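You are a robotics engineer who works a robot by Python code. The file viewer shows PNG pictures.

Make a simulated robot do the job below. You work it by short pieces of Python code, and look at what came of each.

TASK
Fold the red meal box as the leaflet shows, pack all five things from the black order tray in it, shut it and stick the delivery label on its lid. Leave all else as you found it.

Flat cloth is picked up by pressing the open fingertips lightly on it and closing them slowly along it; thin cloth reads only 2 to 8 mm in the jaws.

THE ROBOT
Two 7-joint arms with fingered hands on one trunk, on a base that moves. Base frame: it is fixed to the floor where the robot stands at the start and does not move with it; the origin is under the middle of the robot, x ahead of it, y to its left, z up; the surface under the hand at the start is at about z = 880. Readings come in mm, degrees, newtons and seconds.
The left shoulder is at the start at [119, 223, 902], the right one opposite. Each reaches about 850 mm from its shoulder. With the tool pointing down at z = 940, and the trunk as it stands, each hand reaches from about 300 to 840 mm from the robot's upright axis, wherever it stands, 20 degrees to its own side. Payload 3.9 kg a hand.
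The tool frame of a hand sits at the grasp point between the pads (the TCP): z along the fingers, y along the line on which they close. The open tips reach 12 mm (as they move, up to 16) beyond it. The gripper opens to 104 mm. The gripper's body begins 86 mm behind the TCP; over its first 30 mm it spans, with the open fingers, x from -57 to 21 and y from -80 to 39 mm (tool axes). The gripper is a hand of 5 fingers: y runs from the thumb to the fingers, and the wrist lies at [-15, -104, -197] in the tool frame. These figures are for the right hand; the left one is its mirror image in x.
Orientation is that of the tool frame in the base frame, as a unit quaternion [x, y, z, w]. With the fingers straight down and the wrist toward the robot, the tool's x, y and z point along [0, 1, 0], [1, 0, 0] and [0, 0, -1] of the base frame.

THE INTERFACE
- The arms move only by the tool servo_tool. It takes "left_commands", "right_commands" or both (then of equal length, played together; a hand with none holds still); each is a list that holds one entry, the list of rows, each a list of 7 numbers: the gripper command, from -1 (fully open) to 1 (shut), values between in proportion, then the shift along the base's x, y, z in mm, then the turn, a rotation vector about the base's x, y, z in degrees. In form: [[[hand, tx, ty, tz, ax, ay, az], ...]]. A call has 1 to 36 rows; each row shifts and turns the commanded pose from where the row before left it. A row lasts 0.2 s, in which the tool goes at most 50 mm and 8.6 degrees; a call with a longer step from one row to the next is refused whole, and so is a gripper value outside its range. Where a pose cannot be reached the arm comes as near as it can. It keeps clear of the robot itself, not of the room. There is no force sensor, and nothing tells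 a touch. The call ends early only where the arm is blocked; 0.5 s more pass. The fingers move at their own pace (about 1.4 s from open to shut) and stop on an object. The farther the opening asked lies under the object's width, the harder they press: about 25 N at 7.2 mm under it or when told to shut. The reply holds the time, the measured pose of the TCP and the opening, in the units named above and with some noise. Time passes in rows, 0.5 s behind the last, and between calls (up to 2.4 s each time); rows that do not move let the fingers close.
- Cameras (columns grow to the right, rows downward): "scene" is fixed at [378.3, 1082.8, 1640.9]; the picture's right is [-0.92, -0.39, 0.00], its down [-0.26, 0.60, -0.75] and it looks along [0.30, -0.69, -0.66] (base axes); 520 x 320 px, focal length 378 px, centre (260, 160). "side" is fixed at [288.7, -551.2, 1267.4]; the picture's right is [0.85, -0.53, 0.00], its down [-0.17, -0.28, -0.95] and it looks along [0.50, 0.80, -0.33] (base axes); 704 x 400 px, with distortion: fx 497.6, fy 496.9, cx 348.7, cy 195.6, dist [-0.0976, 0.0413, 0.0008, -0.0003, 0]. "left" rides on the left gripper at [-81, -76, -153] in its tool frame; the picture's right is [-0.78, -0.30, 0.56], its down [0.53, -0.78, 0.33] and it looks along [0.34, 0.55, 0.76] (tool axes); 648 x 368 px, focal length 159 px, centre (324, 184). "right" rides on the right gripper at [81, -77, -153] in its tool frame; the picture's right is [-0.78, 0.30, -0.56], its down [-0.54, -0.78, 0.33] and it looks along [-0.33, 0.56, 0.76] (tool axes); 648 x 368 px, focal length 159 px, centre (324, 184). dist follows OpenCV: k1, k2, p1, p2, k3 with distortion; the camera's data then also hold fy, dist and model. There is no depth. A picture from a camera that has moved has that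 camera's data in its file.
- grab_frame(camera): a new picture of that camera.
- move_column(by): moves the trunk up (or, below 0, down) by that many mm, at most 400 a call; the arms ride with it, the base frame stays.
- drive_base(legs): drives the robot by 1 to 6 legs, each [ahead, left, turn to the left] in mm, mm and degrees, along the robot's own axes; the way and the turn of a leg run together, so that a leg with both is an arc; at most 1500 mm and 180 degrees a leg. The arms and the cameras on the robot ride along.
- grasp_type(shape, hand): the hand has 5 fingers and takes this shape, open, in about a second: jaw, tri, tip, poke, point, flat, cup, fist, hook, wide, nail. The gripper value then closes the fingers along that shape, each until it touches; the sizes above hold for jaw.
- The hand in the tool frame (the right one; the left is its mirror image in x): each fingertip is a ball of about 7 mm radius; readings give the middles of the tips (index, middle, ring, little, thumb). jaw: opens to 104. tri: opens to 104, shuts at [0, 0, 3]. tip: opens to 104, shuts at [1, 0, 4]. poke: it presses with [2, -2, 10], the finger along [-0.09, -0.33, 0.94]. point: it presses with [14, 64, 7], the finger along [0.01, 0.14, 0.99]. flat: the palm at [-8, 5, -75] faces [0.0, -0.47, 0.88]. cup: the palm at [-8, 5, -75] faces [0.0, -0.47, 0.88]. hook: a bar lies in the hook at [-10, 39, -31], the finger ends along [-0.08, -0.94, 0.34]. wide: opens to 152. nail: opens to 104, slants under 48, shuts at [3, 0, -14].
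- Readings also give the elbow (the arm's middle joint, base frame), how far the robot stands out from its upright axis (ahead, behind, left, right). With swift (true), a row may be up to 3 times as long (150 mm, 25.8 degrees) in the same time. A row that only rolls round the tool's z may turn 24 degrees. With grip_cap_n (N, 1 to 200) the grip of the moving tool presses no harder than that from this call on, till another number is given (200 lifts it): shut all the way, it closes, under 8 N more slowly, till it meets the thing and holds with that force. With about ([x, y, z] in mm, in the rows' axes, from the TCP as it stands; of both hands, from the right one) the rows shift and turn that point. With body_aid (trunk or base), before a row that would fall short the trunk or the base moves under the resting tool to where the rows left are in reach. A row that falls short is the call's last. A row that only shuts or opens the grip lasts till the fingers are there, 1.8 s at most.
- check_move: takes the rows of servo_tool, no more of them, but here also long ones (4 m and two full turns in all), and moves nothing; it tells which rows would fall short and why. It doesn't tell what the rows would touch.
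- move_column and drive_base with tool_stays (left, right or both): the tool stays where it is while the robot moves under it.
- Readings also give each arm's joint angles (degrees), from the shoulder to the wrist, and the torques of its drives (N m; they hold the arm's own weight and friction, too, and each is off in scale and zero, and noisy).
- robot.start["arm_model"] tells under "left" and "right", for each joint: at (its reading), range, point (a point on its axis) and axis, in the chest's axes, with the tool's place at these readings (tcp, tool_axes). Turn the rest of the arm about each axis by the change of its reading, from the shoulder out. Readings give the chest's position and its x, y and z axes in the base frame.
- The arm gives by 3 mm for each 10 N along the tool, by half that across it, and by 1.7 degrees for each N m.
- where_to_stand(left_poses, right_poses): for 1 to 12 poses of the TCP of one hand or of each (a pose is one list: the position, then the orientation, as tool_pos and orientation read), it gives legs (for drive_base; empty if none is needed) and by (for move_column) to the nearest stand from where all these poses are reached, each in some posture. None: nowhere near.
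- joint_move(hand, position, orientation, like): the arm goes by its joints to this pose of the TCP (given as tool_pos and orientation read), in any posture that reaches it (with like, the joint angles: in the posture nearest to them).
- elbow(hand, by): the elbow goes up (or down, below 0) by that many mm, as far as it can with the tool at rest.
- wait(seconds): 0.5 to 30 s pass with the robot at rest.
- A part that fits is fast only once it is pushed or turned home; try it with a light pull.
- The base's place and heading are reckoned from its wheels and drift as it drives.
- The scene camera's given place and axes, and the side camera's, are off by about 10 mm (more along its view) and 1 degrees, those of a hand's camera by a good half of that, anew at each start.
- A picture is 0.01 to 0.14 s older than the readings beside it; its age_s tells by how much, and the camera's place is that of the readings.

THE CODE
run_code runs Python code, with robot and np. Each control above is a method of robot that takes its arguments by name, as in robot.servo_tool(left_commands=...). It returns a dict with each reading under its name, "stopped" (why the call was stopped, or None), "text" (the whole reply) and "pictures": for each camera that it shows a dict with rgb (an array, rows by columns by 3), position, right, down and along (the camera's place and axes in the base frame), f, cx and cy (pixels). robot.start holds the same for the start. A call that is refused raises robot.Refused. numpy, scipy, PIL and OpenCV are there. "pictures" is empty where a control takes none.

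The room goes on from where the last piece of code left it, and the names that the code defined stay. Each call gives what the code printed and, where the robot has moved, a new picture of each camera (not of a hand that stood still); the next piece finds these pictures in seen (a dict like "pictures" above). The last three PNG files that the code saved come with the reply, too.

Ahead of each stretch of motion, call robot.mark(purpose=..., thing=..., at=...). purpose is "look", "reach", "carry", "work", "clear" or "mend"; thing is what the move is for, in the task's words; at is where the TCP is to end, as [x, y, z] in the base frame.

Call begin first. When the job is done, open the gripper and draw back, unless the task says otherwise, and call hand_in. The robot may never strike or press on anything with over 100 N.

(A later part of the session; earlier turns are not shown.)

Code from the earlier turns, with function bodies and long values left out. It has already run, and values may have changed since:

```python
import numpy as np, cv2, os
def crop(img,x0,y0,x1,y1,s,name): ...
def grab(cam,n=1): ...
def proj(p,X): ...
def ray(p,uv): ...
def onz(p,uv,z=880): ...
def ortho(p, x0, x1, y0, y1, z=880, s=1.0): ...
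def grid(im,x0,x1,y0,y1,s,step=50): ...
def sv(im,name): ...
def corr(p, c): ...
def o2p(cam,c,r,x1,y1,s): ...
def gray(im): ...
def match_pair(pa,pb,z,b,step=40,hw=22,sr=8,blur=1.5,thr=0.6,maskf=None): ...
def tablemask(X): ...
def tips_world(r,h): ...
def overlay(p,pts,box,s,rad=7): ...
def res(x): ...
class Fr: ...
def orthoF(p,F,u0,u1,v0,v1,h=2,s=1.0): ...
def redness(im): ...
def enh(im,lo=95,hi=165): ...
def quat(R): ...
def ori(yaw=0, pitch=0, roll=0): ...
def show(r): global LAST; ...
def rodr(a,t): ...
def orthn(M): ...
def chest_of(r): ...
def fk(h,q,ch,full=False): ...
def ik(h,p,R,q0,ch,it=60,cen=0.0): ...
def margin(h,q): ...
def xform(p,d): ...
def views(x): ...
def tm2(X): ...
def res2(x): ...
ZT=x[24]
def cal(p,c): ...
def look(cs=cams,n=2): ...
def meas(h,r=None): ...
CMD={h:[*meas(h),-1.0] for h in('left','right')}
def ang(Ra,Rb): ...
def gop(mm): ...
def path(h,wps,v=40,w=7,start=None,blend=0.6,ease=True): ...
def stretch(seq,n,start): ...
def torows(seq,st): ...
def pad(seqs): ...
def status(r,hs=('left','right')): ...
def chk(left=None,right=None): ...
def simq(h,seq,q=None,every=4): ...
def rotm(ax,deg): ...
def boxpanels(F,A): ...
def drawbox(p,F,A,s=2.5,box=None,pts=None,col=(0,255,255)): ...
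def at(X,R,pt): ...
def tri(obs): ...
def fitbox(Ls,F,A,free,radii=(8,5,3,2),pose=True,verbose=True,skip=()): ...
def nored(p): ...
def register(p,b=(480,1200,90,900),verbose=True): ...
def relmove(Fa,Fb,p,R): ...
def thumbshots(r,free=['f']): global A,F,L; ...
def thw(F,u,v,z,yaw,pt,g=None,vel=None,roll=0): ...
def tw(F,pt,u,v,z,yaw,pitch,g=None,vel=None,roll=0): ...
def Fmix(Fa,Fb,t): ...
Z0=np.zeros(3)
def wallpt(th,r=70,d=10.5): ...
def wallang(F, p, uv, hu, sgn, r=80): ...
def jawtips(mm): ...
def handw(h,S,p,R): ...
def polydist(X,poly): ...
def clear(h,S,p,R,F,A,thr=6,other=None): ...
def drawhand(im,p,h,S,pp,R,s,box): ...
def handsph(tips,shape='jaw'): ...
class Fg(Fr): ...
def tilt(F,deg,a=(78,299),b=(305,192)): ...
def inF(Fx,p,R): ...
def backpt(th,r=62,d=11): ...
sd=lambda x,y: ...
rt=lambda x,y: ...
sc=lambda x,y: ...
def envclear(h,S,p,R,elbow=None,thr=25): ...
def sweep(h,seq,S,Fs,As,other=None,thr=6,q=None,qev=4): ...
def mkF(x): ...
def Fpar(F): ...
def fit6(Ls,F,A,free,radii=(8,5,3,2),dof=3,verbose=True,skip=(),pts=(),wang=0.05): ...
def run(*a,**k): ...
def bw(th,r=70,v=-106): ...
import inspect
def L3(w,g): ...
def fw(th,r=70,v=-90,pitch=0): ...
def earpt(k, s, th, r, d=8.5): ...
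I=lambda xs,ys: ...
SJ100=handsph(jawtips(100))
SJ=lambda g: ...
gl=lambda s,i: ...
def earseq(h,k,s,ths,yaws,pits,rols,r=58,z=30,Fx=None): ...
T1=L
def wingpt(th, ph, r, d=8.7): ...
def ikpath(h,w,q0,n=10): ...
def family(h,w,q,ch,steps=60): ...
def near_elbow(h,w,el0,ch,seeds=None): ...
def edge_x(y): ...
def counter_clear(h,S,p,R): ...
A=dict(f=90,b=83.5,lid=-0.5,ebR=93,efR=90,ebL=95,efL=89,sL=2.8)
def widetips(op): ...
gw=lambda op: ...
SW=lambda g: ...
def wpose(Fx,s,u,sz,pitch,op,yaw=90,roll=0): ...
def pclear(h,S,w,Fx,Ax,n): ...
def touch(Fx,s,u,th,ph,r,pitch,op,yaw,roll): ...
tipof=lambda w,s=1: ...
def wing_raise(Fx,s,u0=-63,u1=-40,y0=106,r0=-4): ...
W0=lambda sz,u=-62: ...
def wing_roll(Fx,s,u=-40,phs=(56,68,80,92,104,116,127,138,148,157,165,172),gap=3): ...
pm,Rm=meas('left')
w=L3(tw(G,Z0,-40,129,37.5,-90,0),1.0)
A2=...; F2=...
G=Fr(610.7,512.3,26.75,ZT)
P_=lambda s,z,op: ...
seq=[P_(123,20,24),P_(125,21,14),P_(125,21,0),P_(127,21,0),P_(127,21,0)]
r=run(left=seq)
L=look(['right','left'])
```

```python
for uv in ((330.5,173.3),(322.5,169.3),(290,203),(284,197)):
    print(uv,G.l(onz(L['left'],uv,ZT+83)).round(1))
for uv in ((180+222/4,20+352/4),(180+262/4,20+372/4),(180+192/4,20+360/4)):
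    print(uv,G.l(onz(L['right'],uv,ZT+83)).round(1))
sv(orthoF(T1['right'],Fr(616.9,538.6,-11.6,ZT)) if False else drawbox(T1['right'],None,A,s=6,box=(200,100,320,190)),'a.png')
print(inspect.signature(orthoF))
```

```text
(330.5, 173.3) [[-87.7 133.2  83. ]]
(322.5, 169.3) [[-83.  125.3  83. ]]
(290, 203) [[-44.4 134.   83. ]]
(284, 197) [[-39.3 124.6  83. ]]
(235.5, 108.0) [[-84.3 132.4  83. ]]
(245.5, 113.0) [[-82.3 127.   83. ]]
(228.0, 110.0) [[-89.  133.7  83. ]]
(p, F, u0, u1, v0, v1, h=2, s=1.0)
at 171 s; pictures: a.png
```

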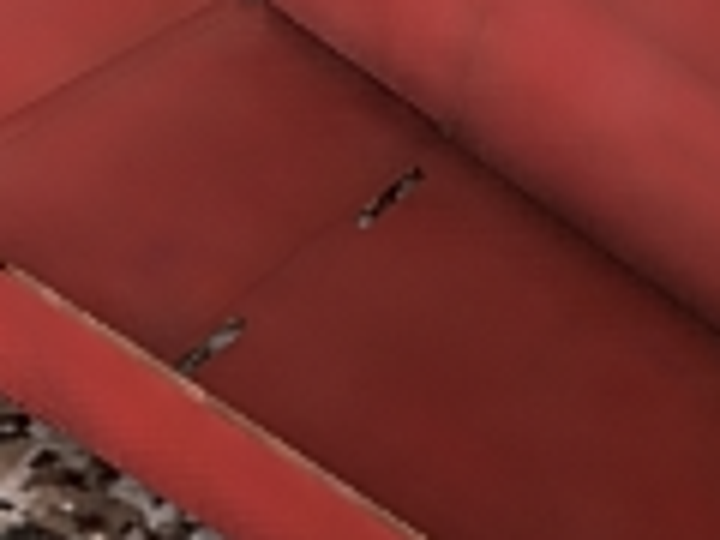

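```python
TT=np.array([-1,-12,1.]); Q_=lambda s,z,p:L3(tw(G,TT,-37,s,z,-90,p),1.0)
seq=[Q_(141,19.5,4),Q_(142.5,20,8),Q_(144,20.5,11),Q_(144,20.5,11)]
r=run(left=seq)
print(np.round(r['left_fingertips'],1).tolist()); print(G.l(tips_world(r,'left')).round(1))
L=look(['right','left'])
sv(drawbox(L['right'],None,A2,s=4,box=(180,20,460,240)),'b.png'); sv(drawbox(L['left'],None,A2,s=4,box=(200,100,460,320)),'c.png')
```

```text
t 172.4 stopped: None
  left [517.9 613.  901.6] err [-1.05 -1.34 -3.02] rot [ 0.6  0.6 -0.5] wide 11.1 q [ 32.  59. -54. 126.  63. -45.  -6.] elb [ 306.  996. 1078.]
  right [544.9 493.  894.1] err [2.44 1.58 8.25] rot [ 1.1 -2.5 -0.1] jaw 100.2 q [ 52.  29. -75. 120.  30. -77.  50.] elb [ 406.  133. 1044.]
[[-7.4, 11.1, 3.3], [10.4, 11.8, 2.3], [27.5, 12.1, 0.2], [41.9, 12.4, -12.7], [-1.4, -6.2, 1.1]]
[[-45.1 120.3  19.5]
 [-27.3 119.6  20.5]
 [-10.1 119.5  22.6]
 [  4.3 121.3  35.3]
 [-38.9 137.6  18.6]]
at 172 s; pictures: scene, right, left, side, b.png, c.png
```

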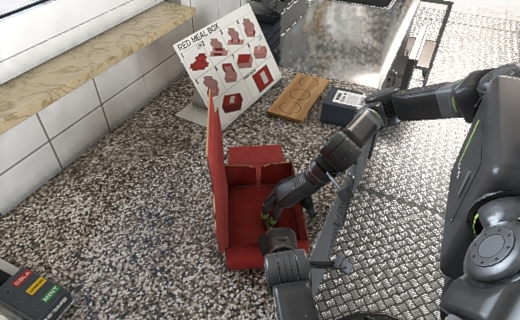

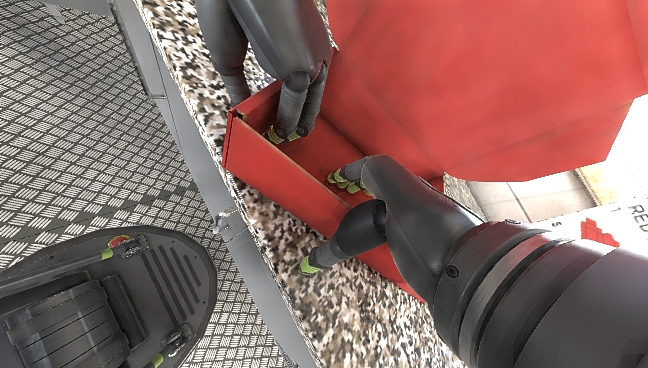

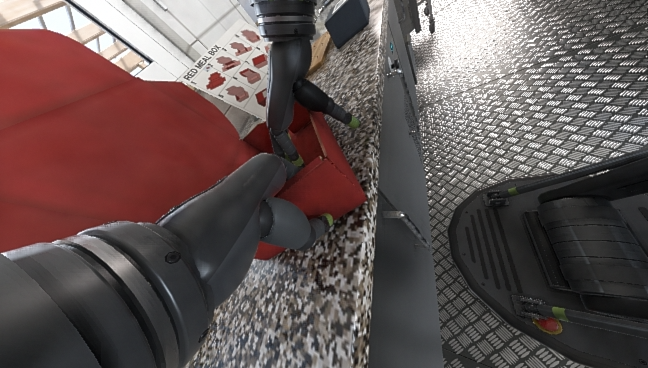

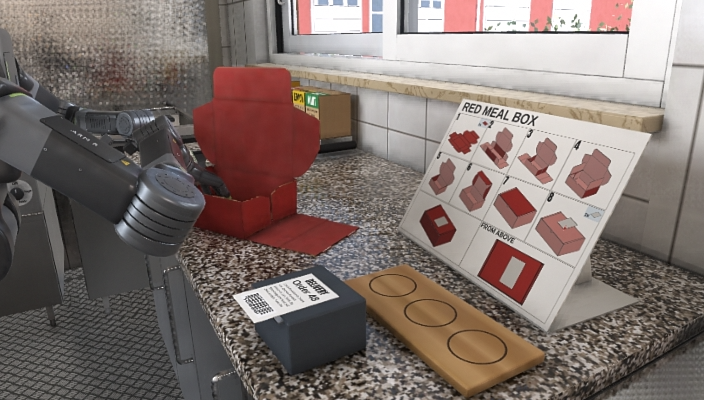

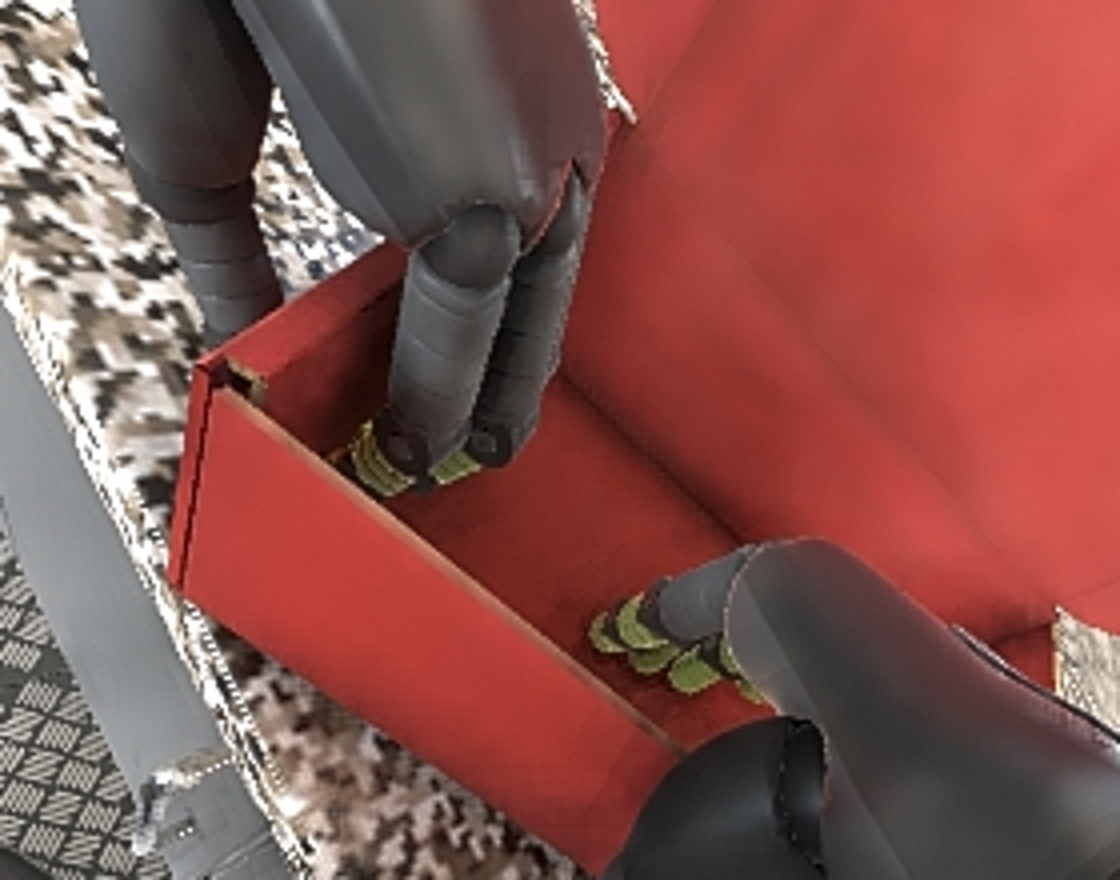

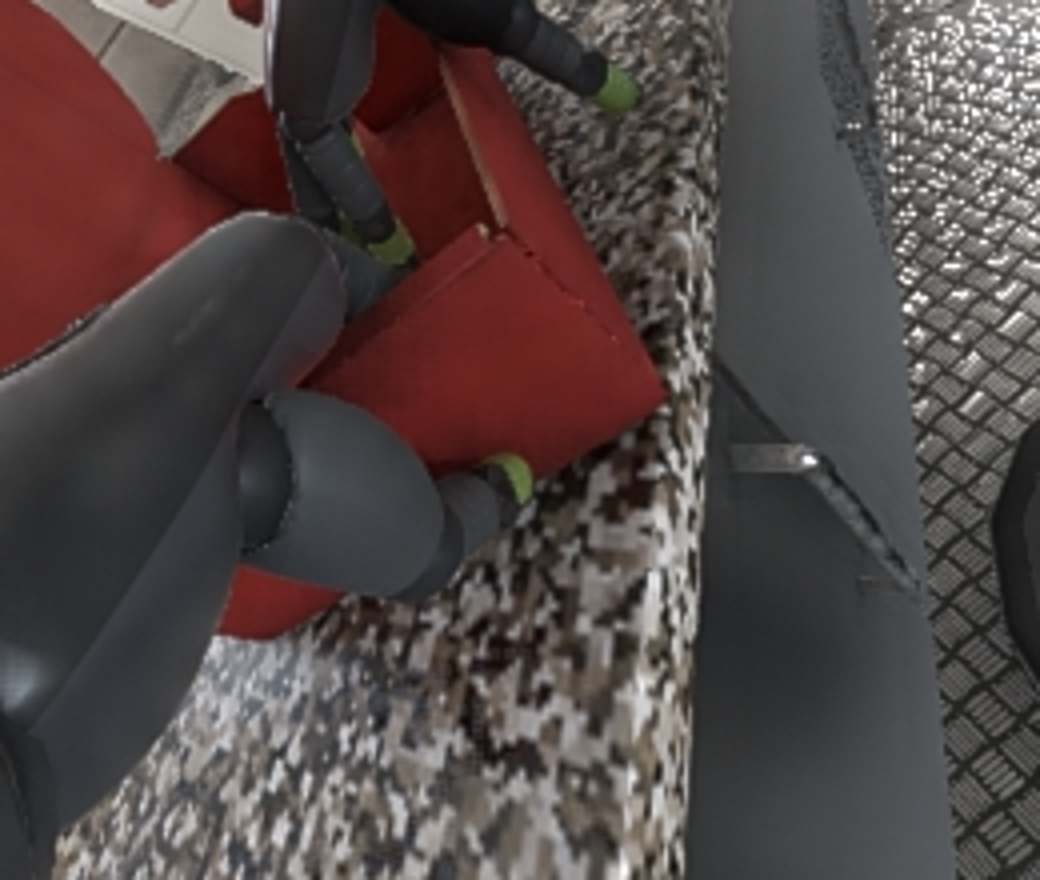

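```python
A.update(sL=90,rL=180,b=86.7,ebL=90,efL=90); A.pop('sR',None)
G2=Fr(612,520,-30,ZT)
seat=Q_(141,13.5,8)
RW=lambda sz,u=-62,Fx=None:wpose(Fx or G2,-1,u,sz,12,152,yaw=106,roll=4)
wait=RW((328,30),-55)
rs_=path('right',[tw(G,Z0,-72,10,60,6,-2),tw(G,Z0,-78,-5,112,10,0),(np.array([470,350,1010.]),ori(55,6,4),None),(wait[0]+[10,15,45],wait[1],None),(wait[0],wait[1],None)],v=40,w=8,blend=0.5)
qR=sweep('right',rs_,SJ100,G,A,thr=6,qev=3,other=('left',SW(0.9),*meas('left')))
TCPl=G.l(meas('left')[0]); print(TCPl)
tt=np.array([0.03,0.11,0.22,0.34,0.46,0.58,0.70,0.82,0.92,0.98,1])
turn=[L3(tw(Fmix(G,G2,t),TT,-37,141,20.5,-90,8),1.) for t in tt]
qL=simq('left',turn,every=3)
hl=wpose(G2,1,-25,(35,9.3),-3,100); simq('left',[hl],qL); oL=('left',SJ100,*hl[:2])
up,cf1=wing_raise(G2,-1); ro,cf2=wing_roll(G2,-1); cf=cf1+cf2
und=[RW((324,14),-56),RW((323,-6),-60),RW((314,-22)),RW((301,-29)),up[0]]
print([counter_clear('right',SW(-1),*w[:2]) for w in und])
qR=sweep('right',und+up[1:]+ro,SW,G2,A,thr=-200,other=oL,qev=3,q=qR)
```

```text
0 [542. 491. 905.] [ 54.  28. -75. 119.  35. -79.  49.]   
3 [531. 453. 996.] [ 68.  39. -73. 130.  52. -75.  46.]   
6 [ 474.  356. 1007.] [ 60.  70. -64. 139.  75. -53.  14.]   
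7 [456. 326. 996.] [ 53.  79. -62. 139.  84. -46.  -2.]   
9 [423. 267. 961.] [ 39.  93. -61. 134. 112. -36. -45.]   
12 [380. 193. 895.] [ 39.  98. -78. 121. 140. -40. -95.]  thumb-table:-9 
13 [376. 187. 878.] [ 38.  97. -80. 119. 142. -39. -99.]  thumb-table:-27 
[-37.54 131.69  20.75]
0 [523. 614. 904.] [ 35.  58. -54. 125.  66. -48.  -8.] 0.0 0.0 elb [ 312.  990. 1078.]
3 [559. 638. 904.] [ 40.  54. -52. 109.  92. -58. -44.] 0.0 0.0 elb [ 335.  977. 1078.]
6 [606. 652. 904.] [ 49.  43. -51.  86. 102. -79. -71.] 0.0 0.0 elb [ 389.  930. 1068.]
9 [643. 650. 904.] [ 58.  32. -56.  65. 104. -93. -90.] 0.0 0.0 elb [ 441.  877. 1085.]
10 [645. 650. 904.] [ 59.  31. -56.  64. 105. -94. -92.] 0.0 0.0 elb [ 444.  873. 1087.]
0 [634. 613. 897.] [ 61.  30. -63.  75.  97. -87. -80.] 0.0 0.0 elb [ 450.  867. 1091.]
['lit-counter:25', 'lit-counter:18', 'lit-counter:15', 'lit-counter:9', 'lit-counter:6']
0 [378. 191. 862.] [  35.   94.  -79.  117.  141.  -38. -100.]   
3 [384. 214. 819.] [ 18.  86. -65. 114. 136. -33. -98.]   
6 [389. 227. 873.] [ 16.  94. -59. 124. 139. -28. -94.]   
9 [418. 278. 949.] [ 29.  96. -60. 136. 121. -22. -60.]   
10 [433. 306. 971.] [ 27.  91. -52. 140. 100. -23. -35.]   
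11 [449. 333. 986.] [ 28.  84. -48. 142.  82. -27. -13.]   
12 [466. 358. 995.] [ 31.  76. -46. 141.  74. -34.  -4.]   
13 [ 482.  383. 1000.] [ 34.  67. -46. 140.  69. -41.   1.]   
15 [505. 419. 991.] [ 37.  57. -49. 136.  61. -47.   5.]   
18 [520. 446. 964.] [ 36.  49. -53. 131.  55. -47.   6.]   
21 [519. 444. 935.] [ 39.  46. -57. 128.  53. -54.   7.]   
24 [514. 436. 917.] [ 42.  45. -61. 126.  54. -60.   8.]   
26 [511. 430. 912.] [ 45.  45. -63. 126.  54. -63.   9.]
at 172 s; pictures: none, as the robot has not moved
```

```python
G2=Fr(608,512,-30.5,ZT)
wait=RW((332,36),-55)
rs_=path('right',[tw(G,Z0,-72,10,60,6,-2),tw(G,Z0,-78,-5,112,10,0),(np.array([470,350,1010.]),ori(55,6,4),None),(wait[0]+[10,15,45],wait[1],None),(wait[0],wait[1],-1.0)],v=40,w=8,blend=0.5)
ls=[Q_(141.5,17,9),Q_(140,13.5,7),Q_(140,13.5,7),Q_(139,16,6),Q_(139,18,6)]
robot.mark(purpose='reach',thing='right side wall of the red meal box',at=[float(x) for x in wait[0]])
r=run(left=ls,right=[list(CMD['right'])]*2+rs_)
r=robot.grasp_type(shape='wide',hand='right'); LAST=r; CMD['right'][2]=-1.0
print(np.round(r['left_fingertips'],1).tolist(),np.round(r['right_fingertips'],1).tolist())
L=look()
F2,A2=fit6({c:L[c] for c in('side','left','right','scene')},G,A,['sL','b'],radii=(8,6,4,3,2),dof=6)
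sv(drawbox(L['scene'],F2,A2,s=2.5),'a.png'); sv(drawbox(L['side'],None,A2,s=5,box=(160,150,380,280)),'b.png'); sv(drawbox(L['right'],F2,A2,s=2),'c.png')
```

```text
t 176.7 stopped: None
  left [521.1 608.2 901.5] err [-0.21 -1.46  0.4 ] rot [ 0.  -0.1 -0.1] wide 10.6 q [ 35.  56. -55. 126.  61. -51.  -3.] elb [ 318.  986. 1075.]
  right [366.2 177.5 883.1] err [-1.26 -0.29 -0.68] rot [ 0.1  0.2 -0.2] jaw 101.7 q [  37.   99.  -80.  119.  145.  -40. -103.] elb [ 148.  -48. 1258.]
[[-7.4, 11.1, 3.3], [10.0, 11.0, 1.7], [27.5, 9.5, -0.4], [40.3, 12.1, -12.7], [-1.4, -6.2, 1.1]] [[6.7, 81.3, -12.3], [-10.7, 80.2, -11.2], [-28.8, 78.5, -13.3], [-44.8, 75.0, -34.4], [1.1, -82.8, -13.7]]
pose [619.1 512.8  29.9 882.   -0.5   0. ] {'sL': 88.3, 'b': 86.5} n [254, 172, 219, 228] med 0.55
at 178 s; pictures: scene, right, left, side, a.png, b.png, c.png
```

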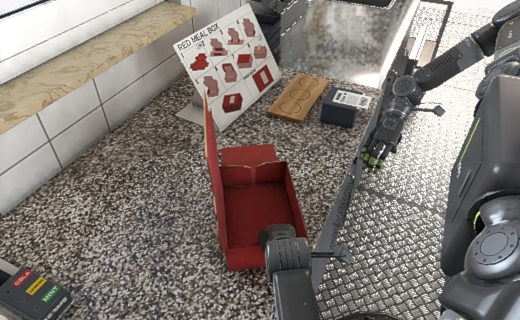

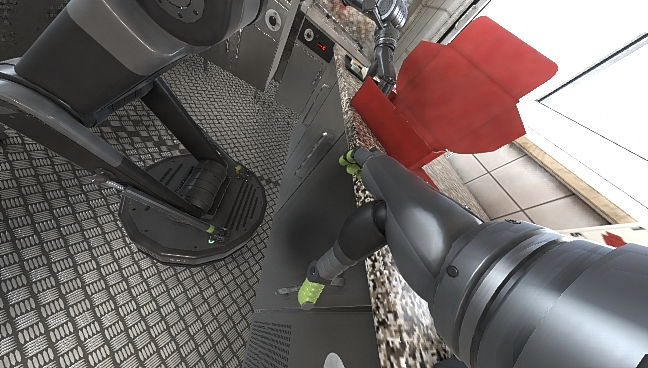

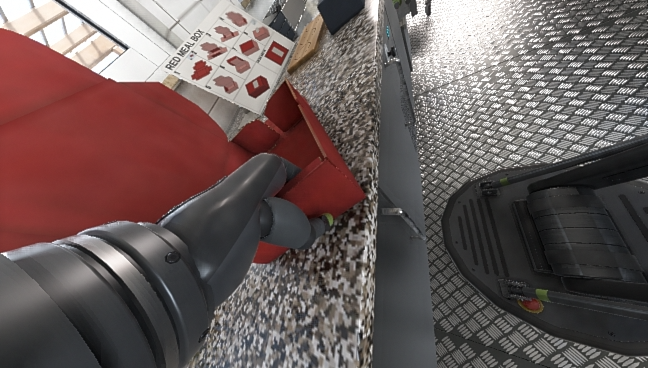

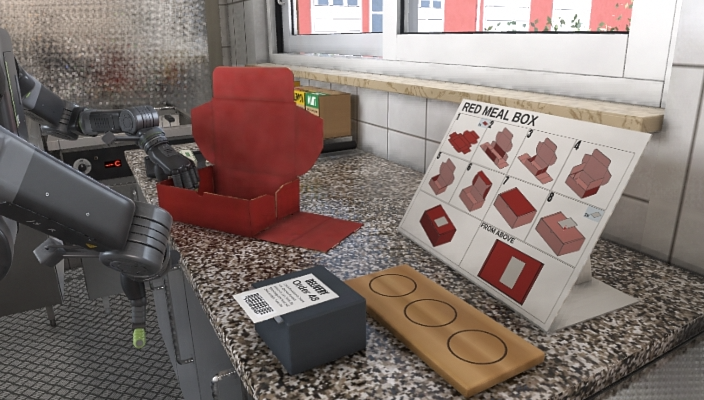

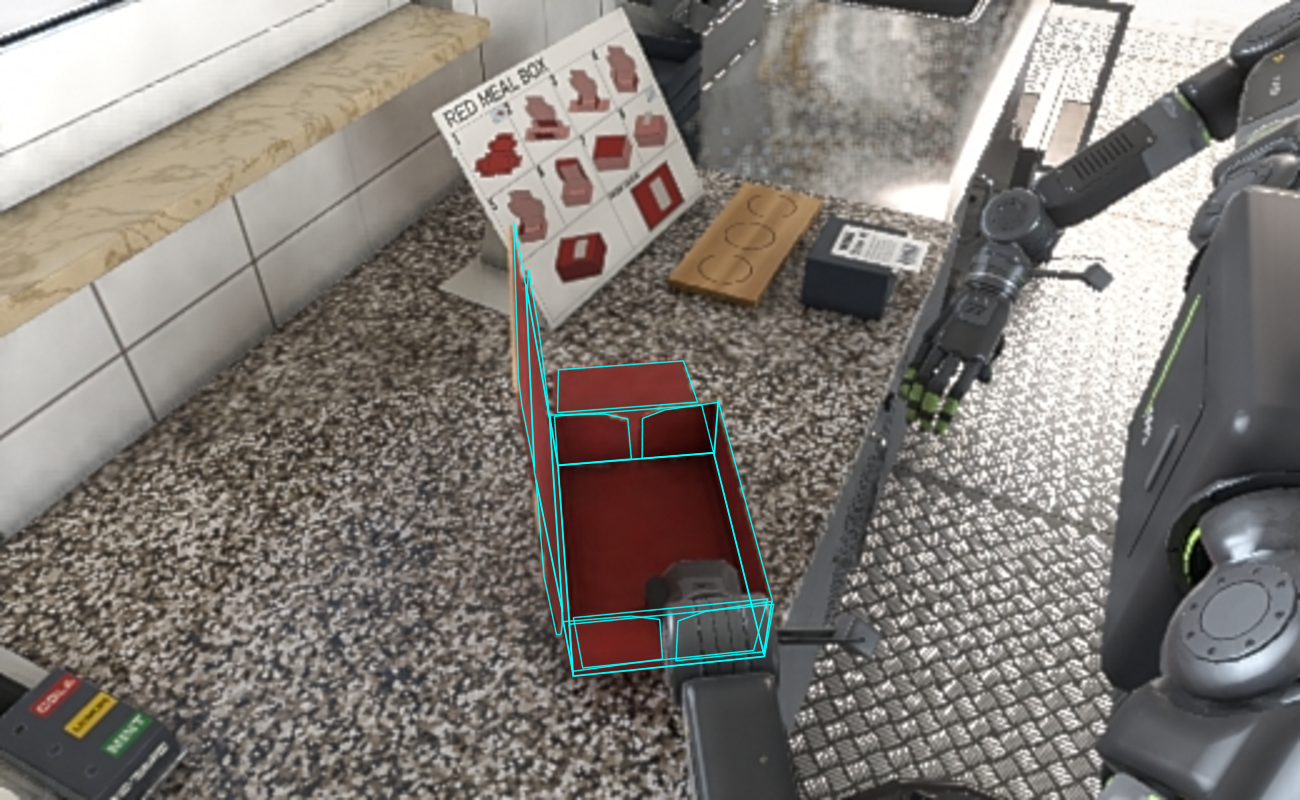

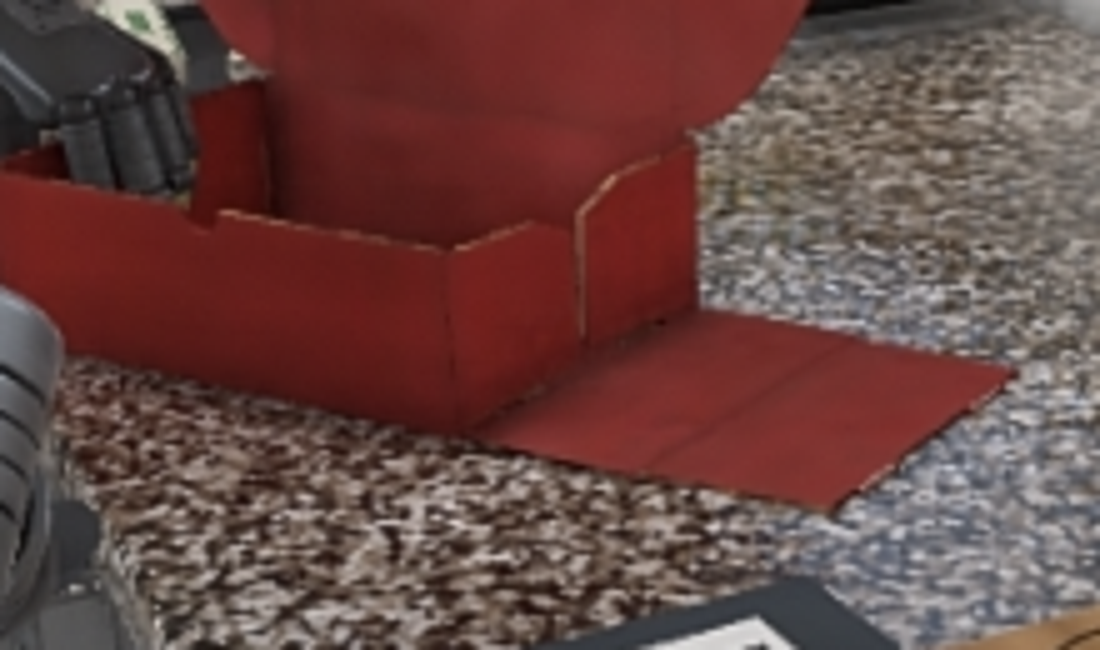

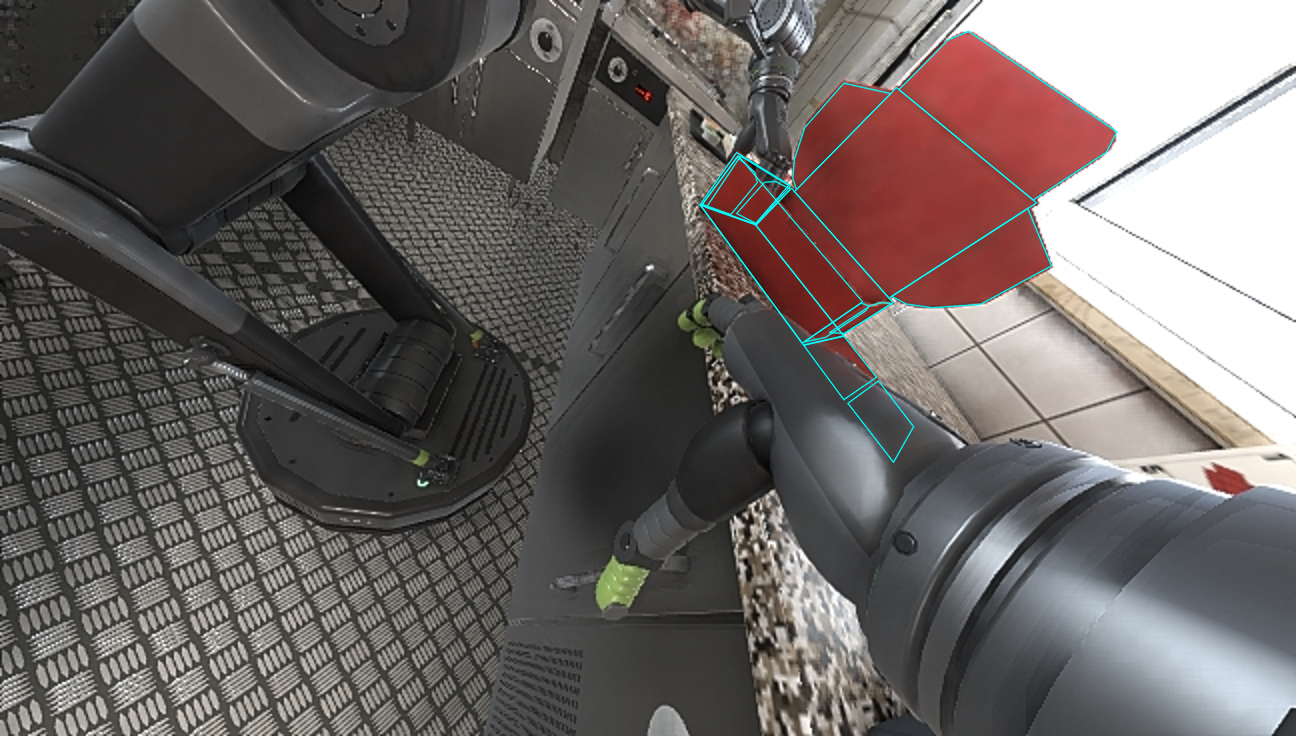

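```python
Fc=Fr(619.1,512.8,29.9,ZT)
prel=Fc.l(CMD['left'][0])+[0,0,2]; Rrel=Fc.R.T@CMD['left'][1]; print(prel)
tt=np.array([0.03,0.11,0.22,0.34,0.46,0.58,0.70,0.81,0.89,0.93])
turn=[[*inF(Fmix(Fc,G2,t),prel,Rrel),1.0] for t in tt]
simq('left',turn,every=3)
robot.mark(purpose='work',thing='red meal box',at=[float(x) for x in turn[-1][0]])
r=run(left=turn)
print(np.round(r['left_fingertips'],1).tolist())
L=look()
best=None
for lag in (0,8,16):
    Ft=Fmix(Fc,G2,0.93); pv=Ft.w(prel); Ft2=Fr(0,0,Ft.a+lag,ZT); o=pv-Ft2.w(prel)+Ft2.o; Ft2=Fr(o[0],o[1],Ft.a+lag,ZT)
    F2,A2=fit6({c:L[c] for c in('side','left','right','scene')},Ft2,A,['b'],radii=(10,8,6,4,3,2),dof=3)
sv(drawbox(L['scene'],F2,A2,s=2.5),'a.png'); sv(drawbox(L['side'],F2,A2,s=2),'b.png'); sv(drawbox(L['right'],F2,A2,s=2),'c.png')
```

```text
[-36.49 132.71  22.25]
0 [524. 613. 903.] [ 36.  56. -55. 124.  65. -51.  -7.] 0.0 0.0 elb [ 317.  984. 1078.]
3 [558. 638. 903.] [ 42.  53. -53. 108.  91. -60. -44.] 0.0 0.0 elb [ 340.  972. 1080.]
6 [604. 650. 903.] [ 50.  42. -53.  86. 102. -80. -73.] 0.0 0.0 elb [ 394.  924. 1074.]
9 [635. 647. 903.] [ 58.  33. -58.  69. 104. -92. -89.] 0.0 0.0 elb [ 437.  881. 1088.]
t 180.2 stopped: None
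  left [636.1 645.6 903.9] err [ 1.3  -1.61  0.8 ] rot [0.  0.2 0.3] wide 8.5 q [ 58.  34. -58.  70. 104. -91. -88.] elb [ 441.  886. 1089.]
  right [368.5 176.7 882.1] err [ 1.04 -1.09 -1.68] rot [ 0.3  0.2 -0.1] wide 151.8 q [  37.   99.  -80.  119.  145.  -40. -103.] elb [ 148.  -48. 1258.]
[[-0.6, 13.5, 3.4], [10.5, 9.4, 2.6], [28.0, 8.2, -1.6], [42.3, 8.8, -13.4], [-1.4, -6.2, 1.1]]
pose [622.2 507.5 -16.8 880.8   0.    0. ] {'b': 93.8} n [70, 62, 81, 32] med 0.77
pose [654.1 511.9  -3.6 880.8   0.    0. ] {'b': 86.4} n [277, 149, 205, 215] med 0.45
pose [654.1 511.9  -3.6 880.8   0.    0. ] {'b': 86.4} n [277, 149, 205, 215] med 0.45
at 180 s; pictures: scene, left, side, a.png, b.png, c.png
```

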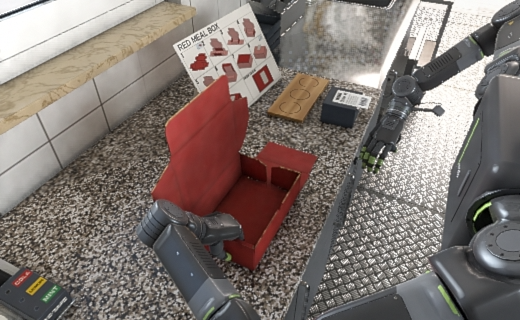

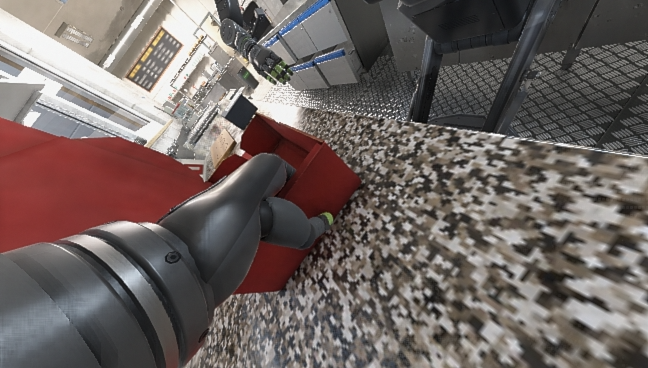

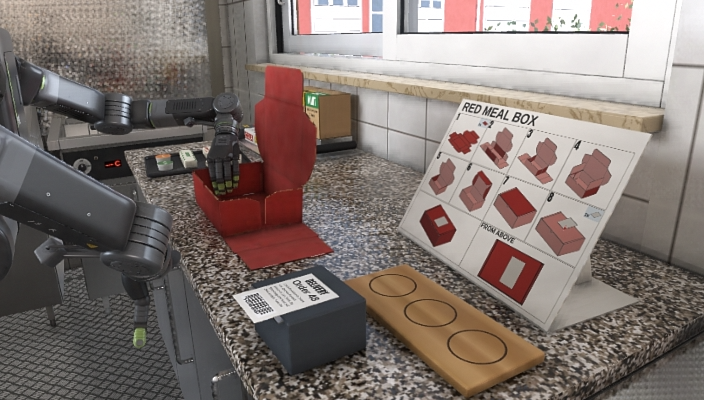

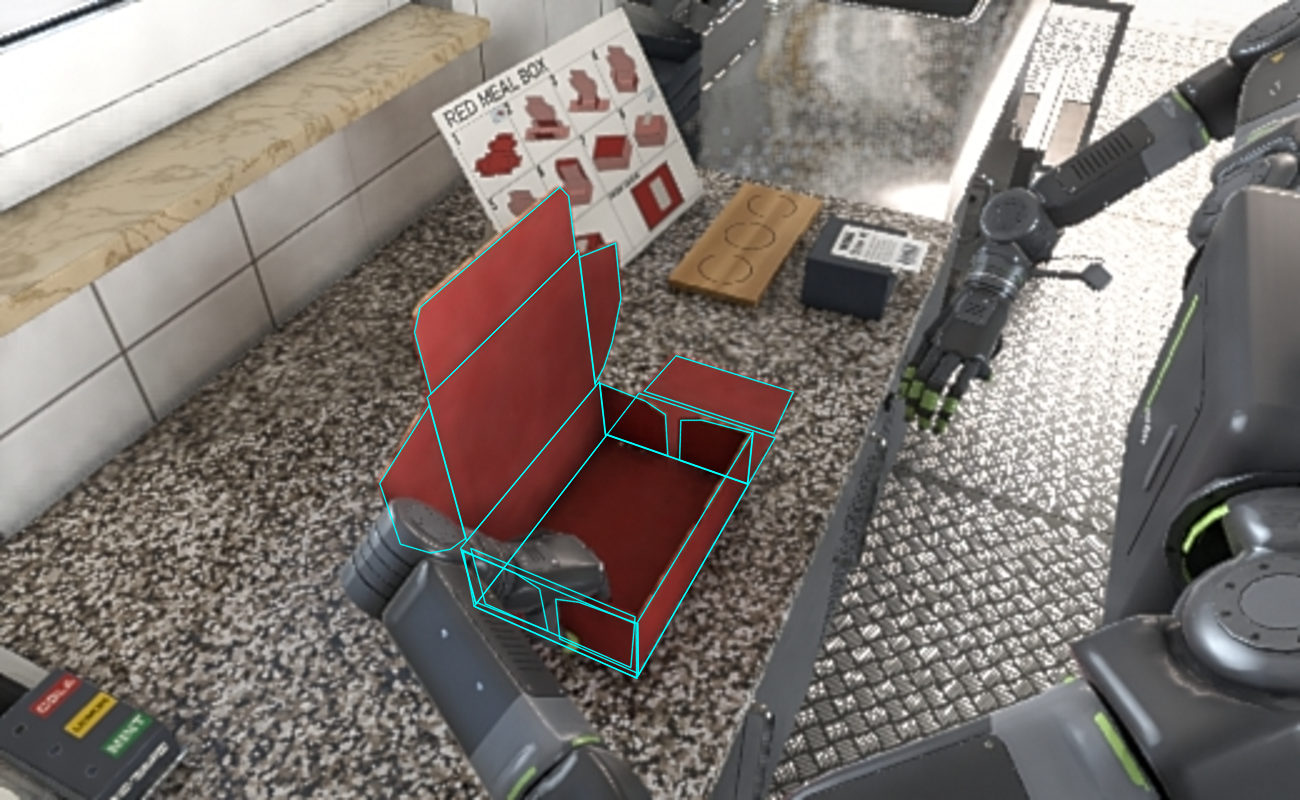

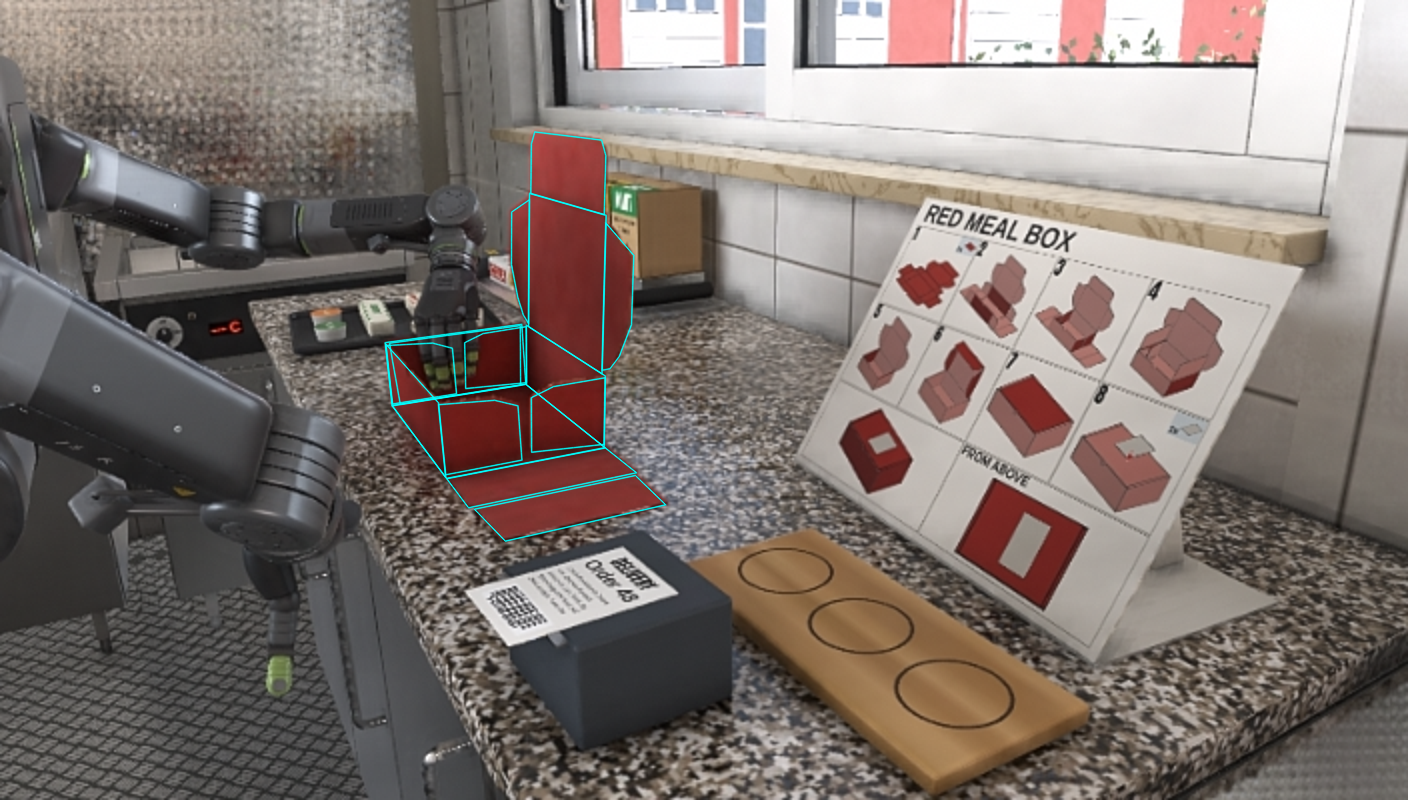

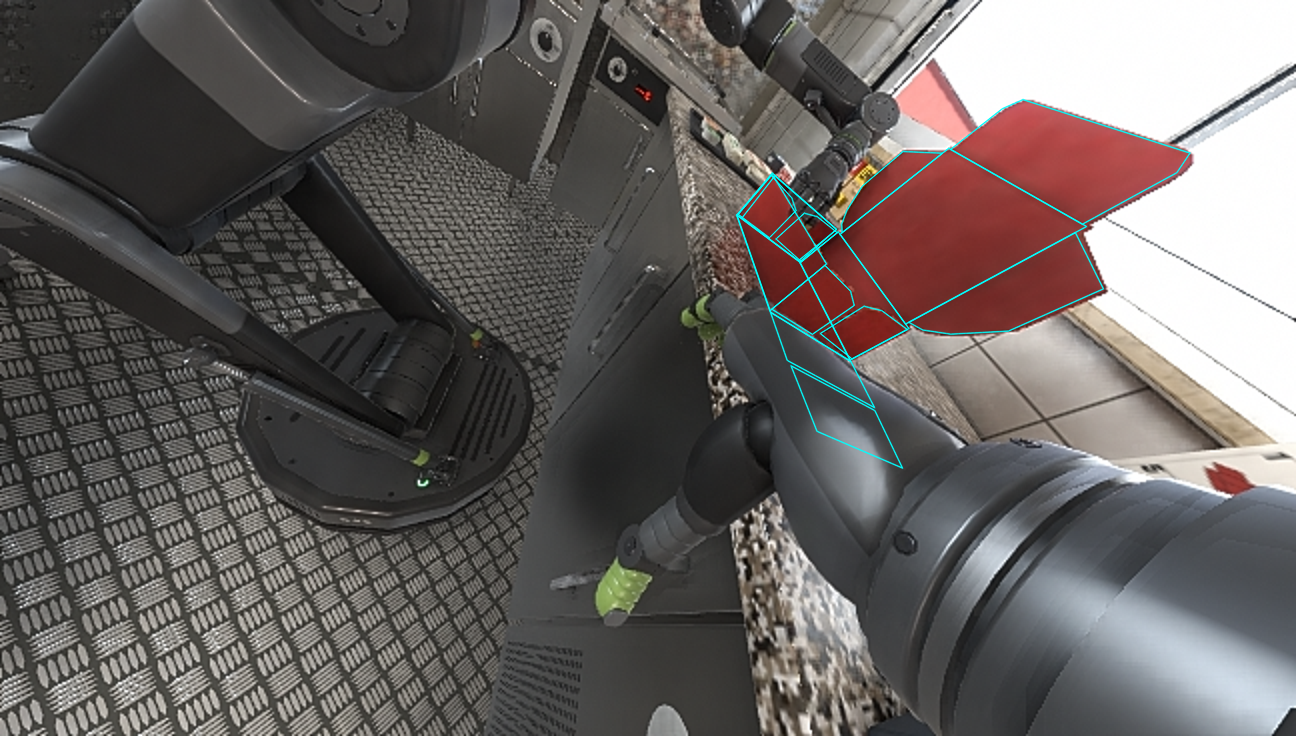

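```python
Fc=Fr(654.1,511.9,-3.6,ZT); pm,Rm=CMD['left'][:2]
prel=Fc.l(pm); Rrel=Fc.R.T@Rm; print(prel, np.degrees(np.arctan2(Rm[1,1],Rm[0,1])))
G2=Fr(566,536,-21,ZT)
tt=np.array([0.08,0.27,0.5,0.73,0.92,1])
turn=[[*inF(Fmix(Fc,G2,t),prel+[0,0,-1],Rrel),1.0] for t in tt]
simq('left',turn,every=2); chk(left=turn)
print(G2.w([-78,-299,0]),G2.w([-87,-133,0]))
pR,RR_=meas('right')
for t in (0.7,1): print(clear('right',SW(-1),pR,RR_,Fmix(Fc,G2,t),A,25))
```

```text
[-27.76 133.83  22.25] -119.422
0 [631. 650. 902.] [ 58.  34. -58.  70. 104. -92. -90.] 0.0 0.0 elb [ 436.  884. 1089.]
2 [611. 661. 902.] [ 59.  36. -61.  72. 106. -95. -94.] 0.0 0.0 elb [ 433.  892. 1093.]
4 [592. 669. 902.] [ 60.  37. -64.  75. 108. -97. -99.] 0.0 0.0 elb [ 430.  900. 1099.]
5 [588. 671. 902.] [  60.   38.  -65.   76.  108.  -97. -100.] 0.0 0.0 elb [ 430.  902. 1101.]
6 rows: every row is in reach
left fingertips at the last pose, as now bent (base frame): [[578.0, 662.0, 901.0], [589.0, 656.0, 902.0], [601.0, 645.0, 905.0], [612.0, 634.0, 916.0], [593.0, 676.0, 901.0]]
[386.03 284.81 880.85] [437.12 443.01 880.85]
thumb-table:-11
thumb-table:-11
at 180 s; pictures: scene, side
```

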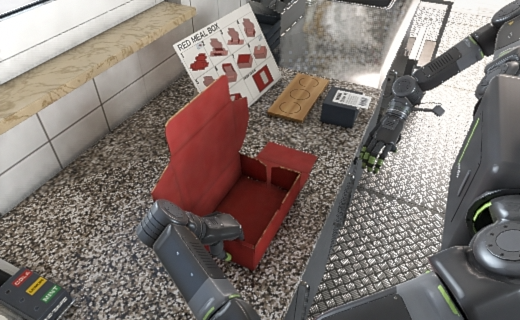

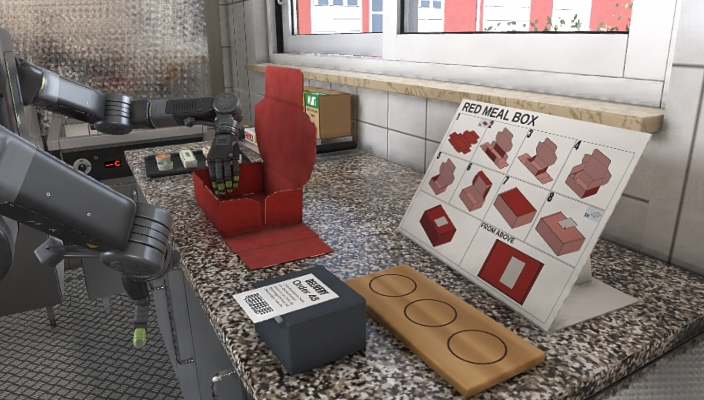

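```python
robot.mark(purpose='work',thing='red meal box',at=[float(x) for x in turn[-1][0]])
r=run(left=turn)
print(np.round(r['left_fingertips'],1).tolist())
L=look()
def lagfit(L,Ft,prel,A,lags=(0,7,14),free=['b']):
    res=[]
    for lag in lags:
        pv=Ft.w(prel); Ft2=Fr(0,0,Ft.a+lag,ZT); o=pv-Ft2.w(prel)+Ft2.o; Ft2=Fr(o[0],o[1],Ft.a+lag,ZT)
        res.append(fit6(L,Ft2,A,free,radii=(10,8,6,4,3,2),dof=3))
    return res
res=lagfit(L,G2,prel,A); F2,A2=res[1]
sv(drawbox(L['scene'],F2,A2,s=2.5),'a.png'); sv(drawbox(L['side'],F2,A2,s=2),'b.png'); sv(drawbox(L['right'],F2,A2,s=2),'c.png')
```

```text
t 181.8 stopped: None
  left [589.3 669.7 903.8] err [ 1.25 -1.19  1.7 ] rot [ 0.1 -0.1 -0. ] wide 7.4 q [ 58.  37. -61.  77. 106. -99. -98.] elb [ 429.  900. 1089.]
  right [368.4 176.7 882.3] err [ 0.94 -1.09 -1.48] rot [ 0.1  0.2 -0.2] wide 151.8 q [  37.   99.  -80.  119.  145.  -40. -103.] elb [ 148.  -48. 1258.]
[[-8.2, 10.8, 3.2], [10.4, 9.8, 3.1], [26.8, 9.5, -1.1], [42.6, 9.1, -12.3], [1.2, -7.6, 1.8]]
pose [570.2 550.3 -18.9 880.8   0.    0. ] {'b': 89.5} n [22, 119, 33, 48] med 0.5
pose [581.5 551.6 -13.3 880.8   0.    0. ] {'b': 88.6} n [20, 64, 25, 45] med 0.74
pose [582.2 546.4 -10.  880.8   0.    0. ] {'b': 85.8} n [19, 51, 28, 42] med 1.1
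at 182 s; pictures: scene, left, side, a.png, b.png, c.png
```

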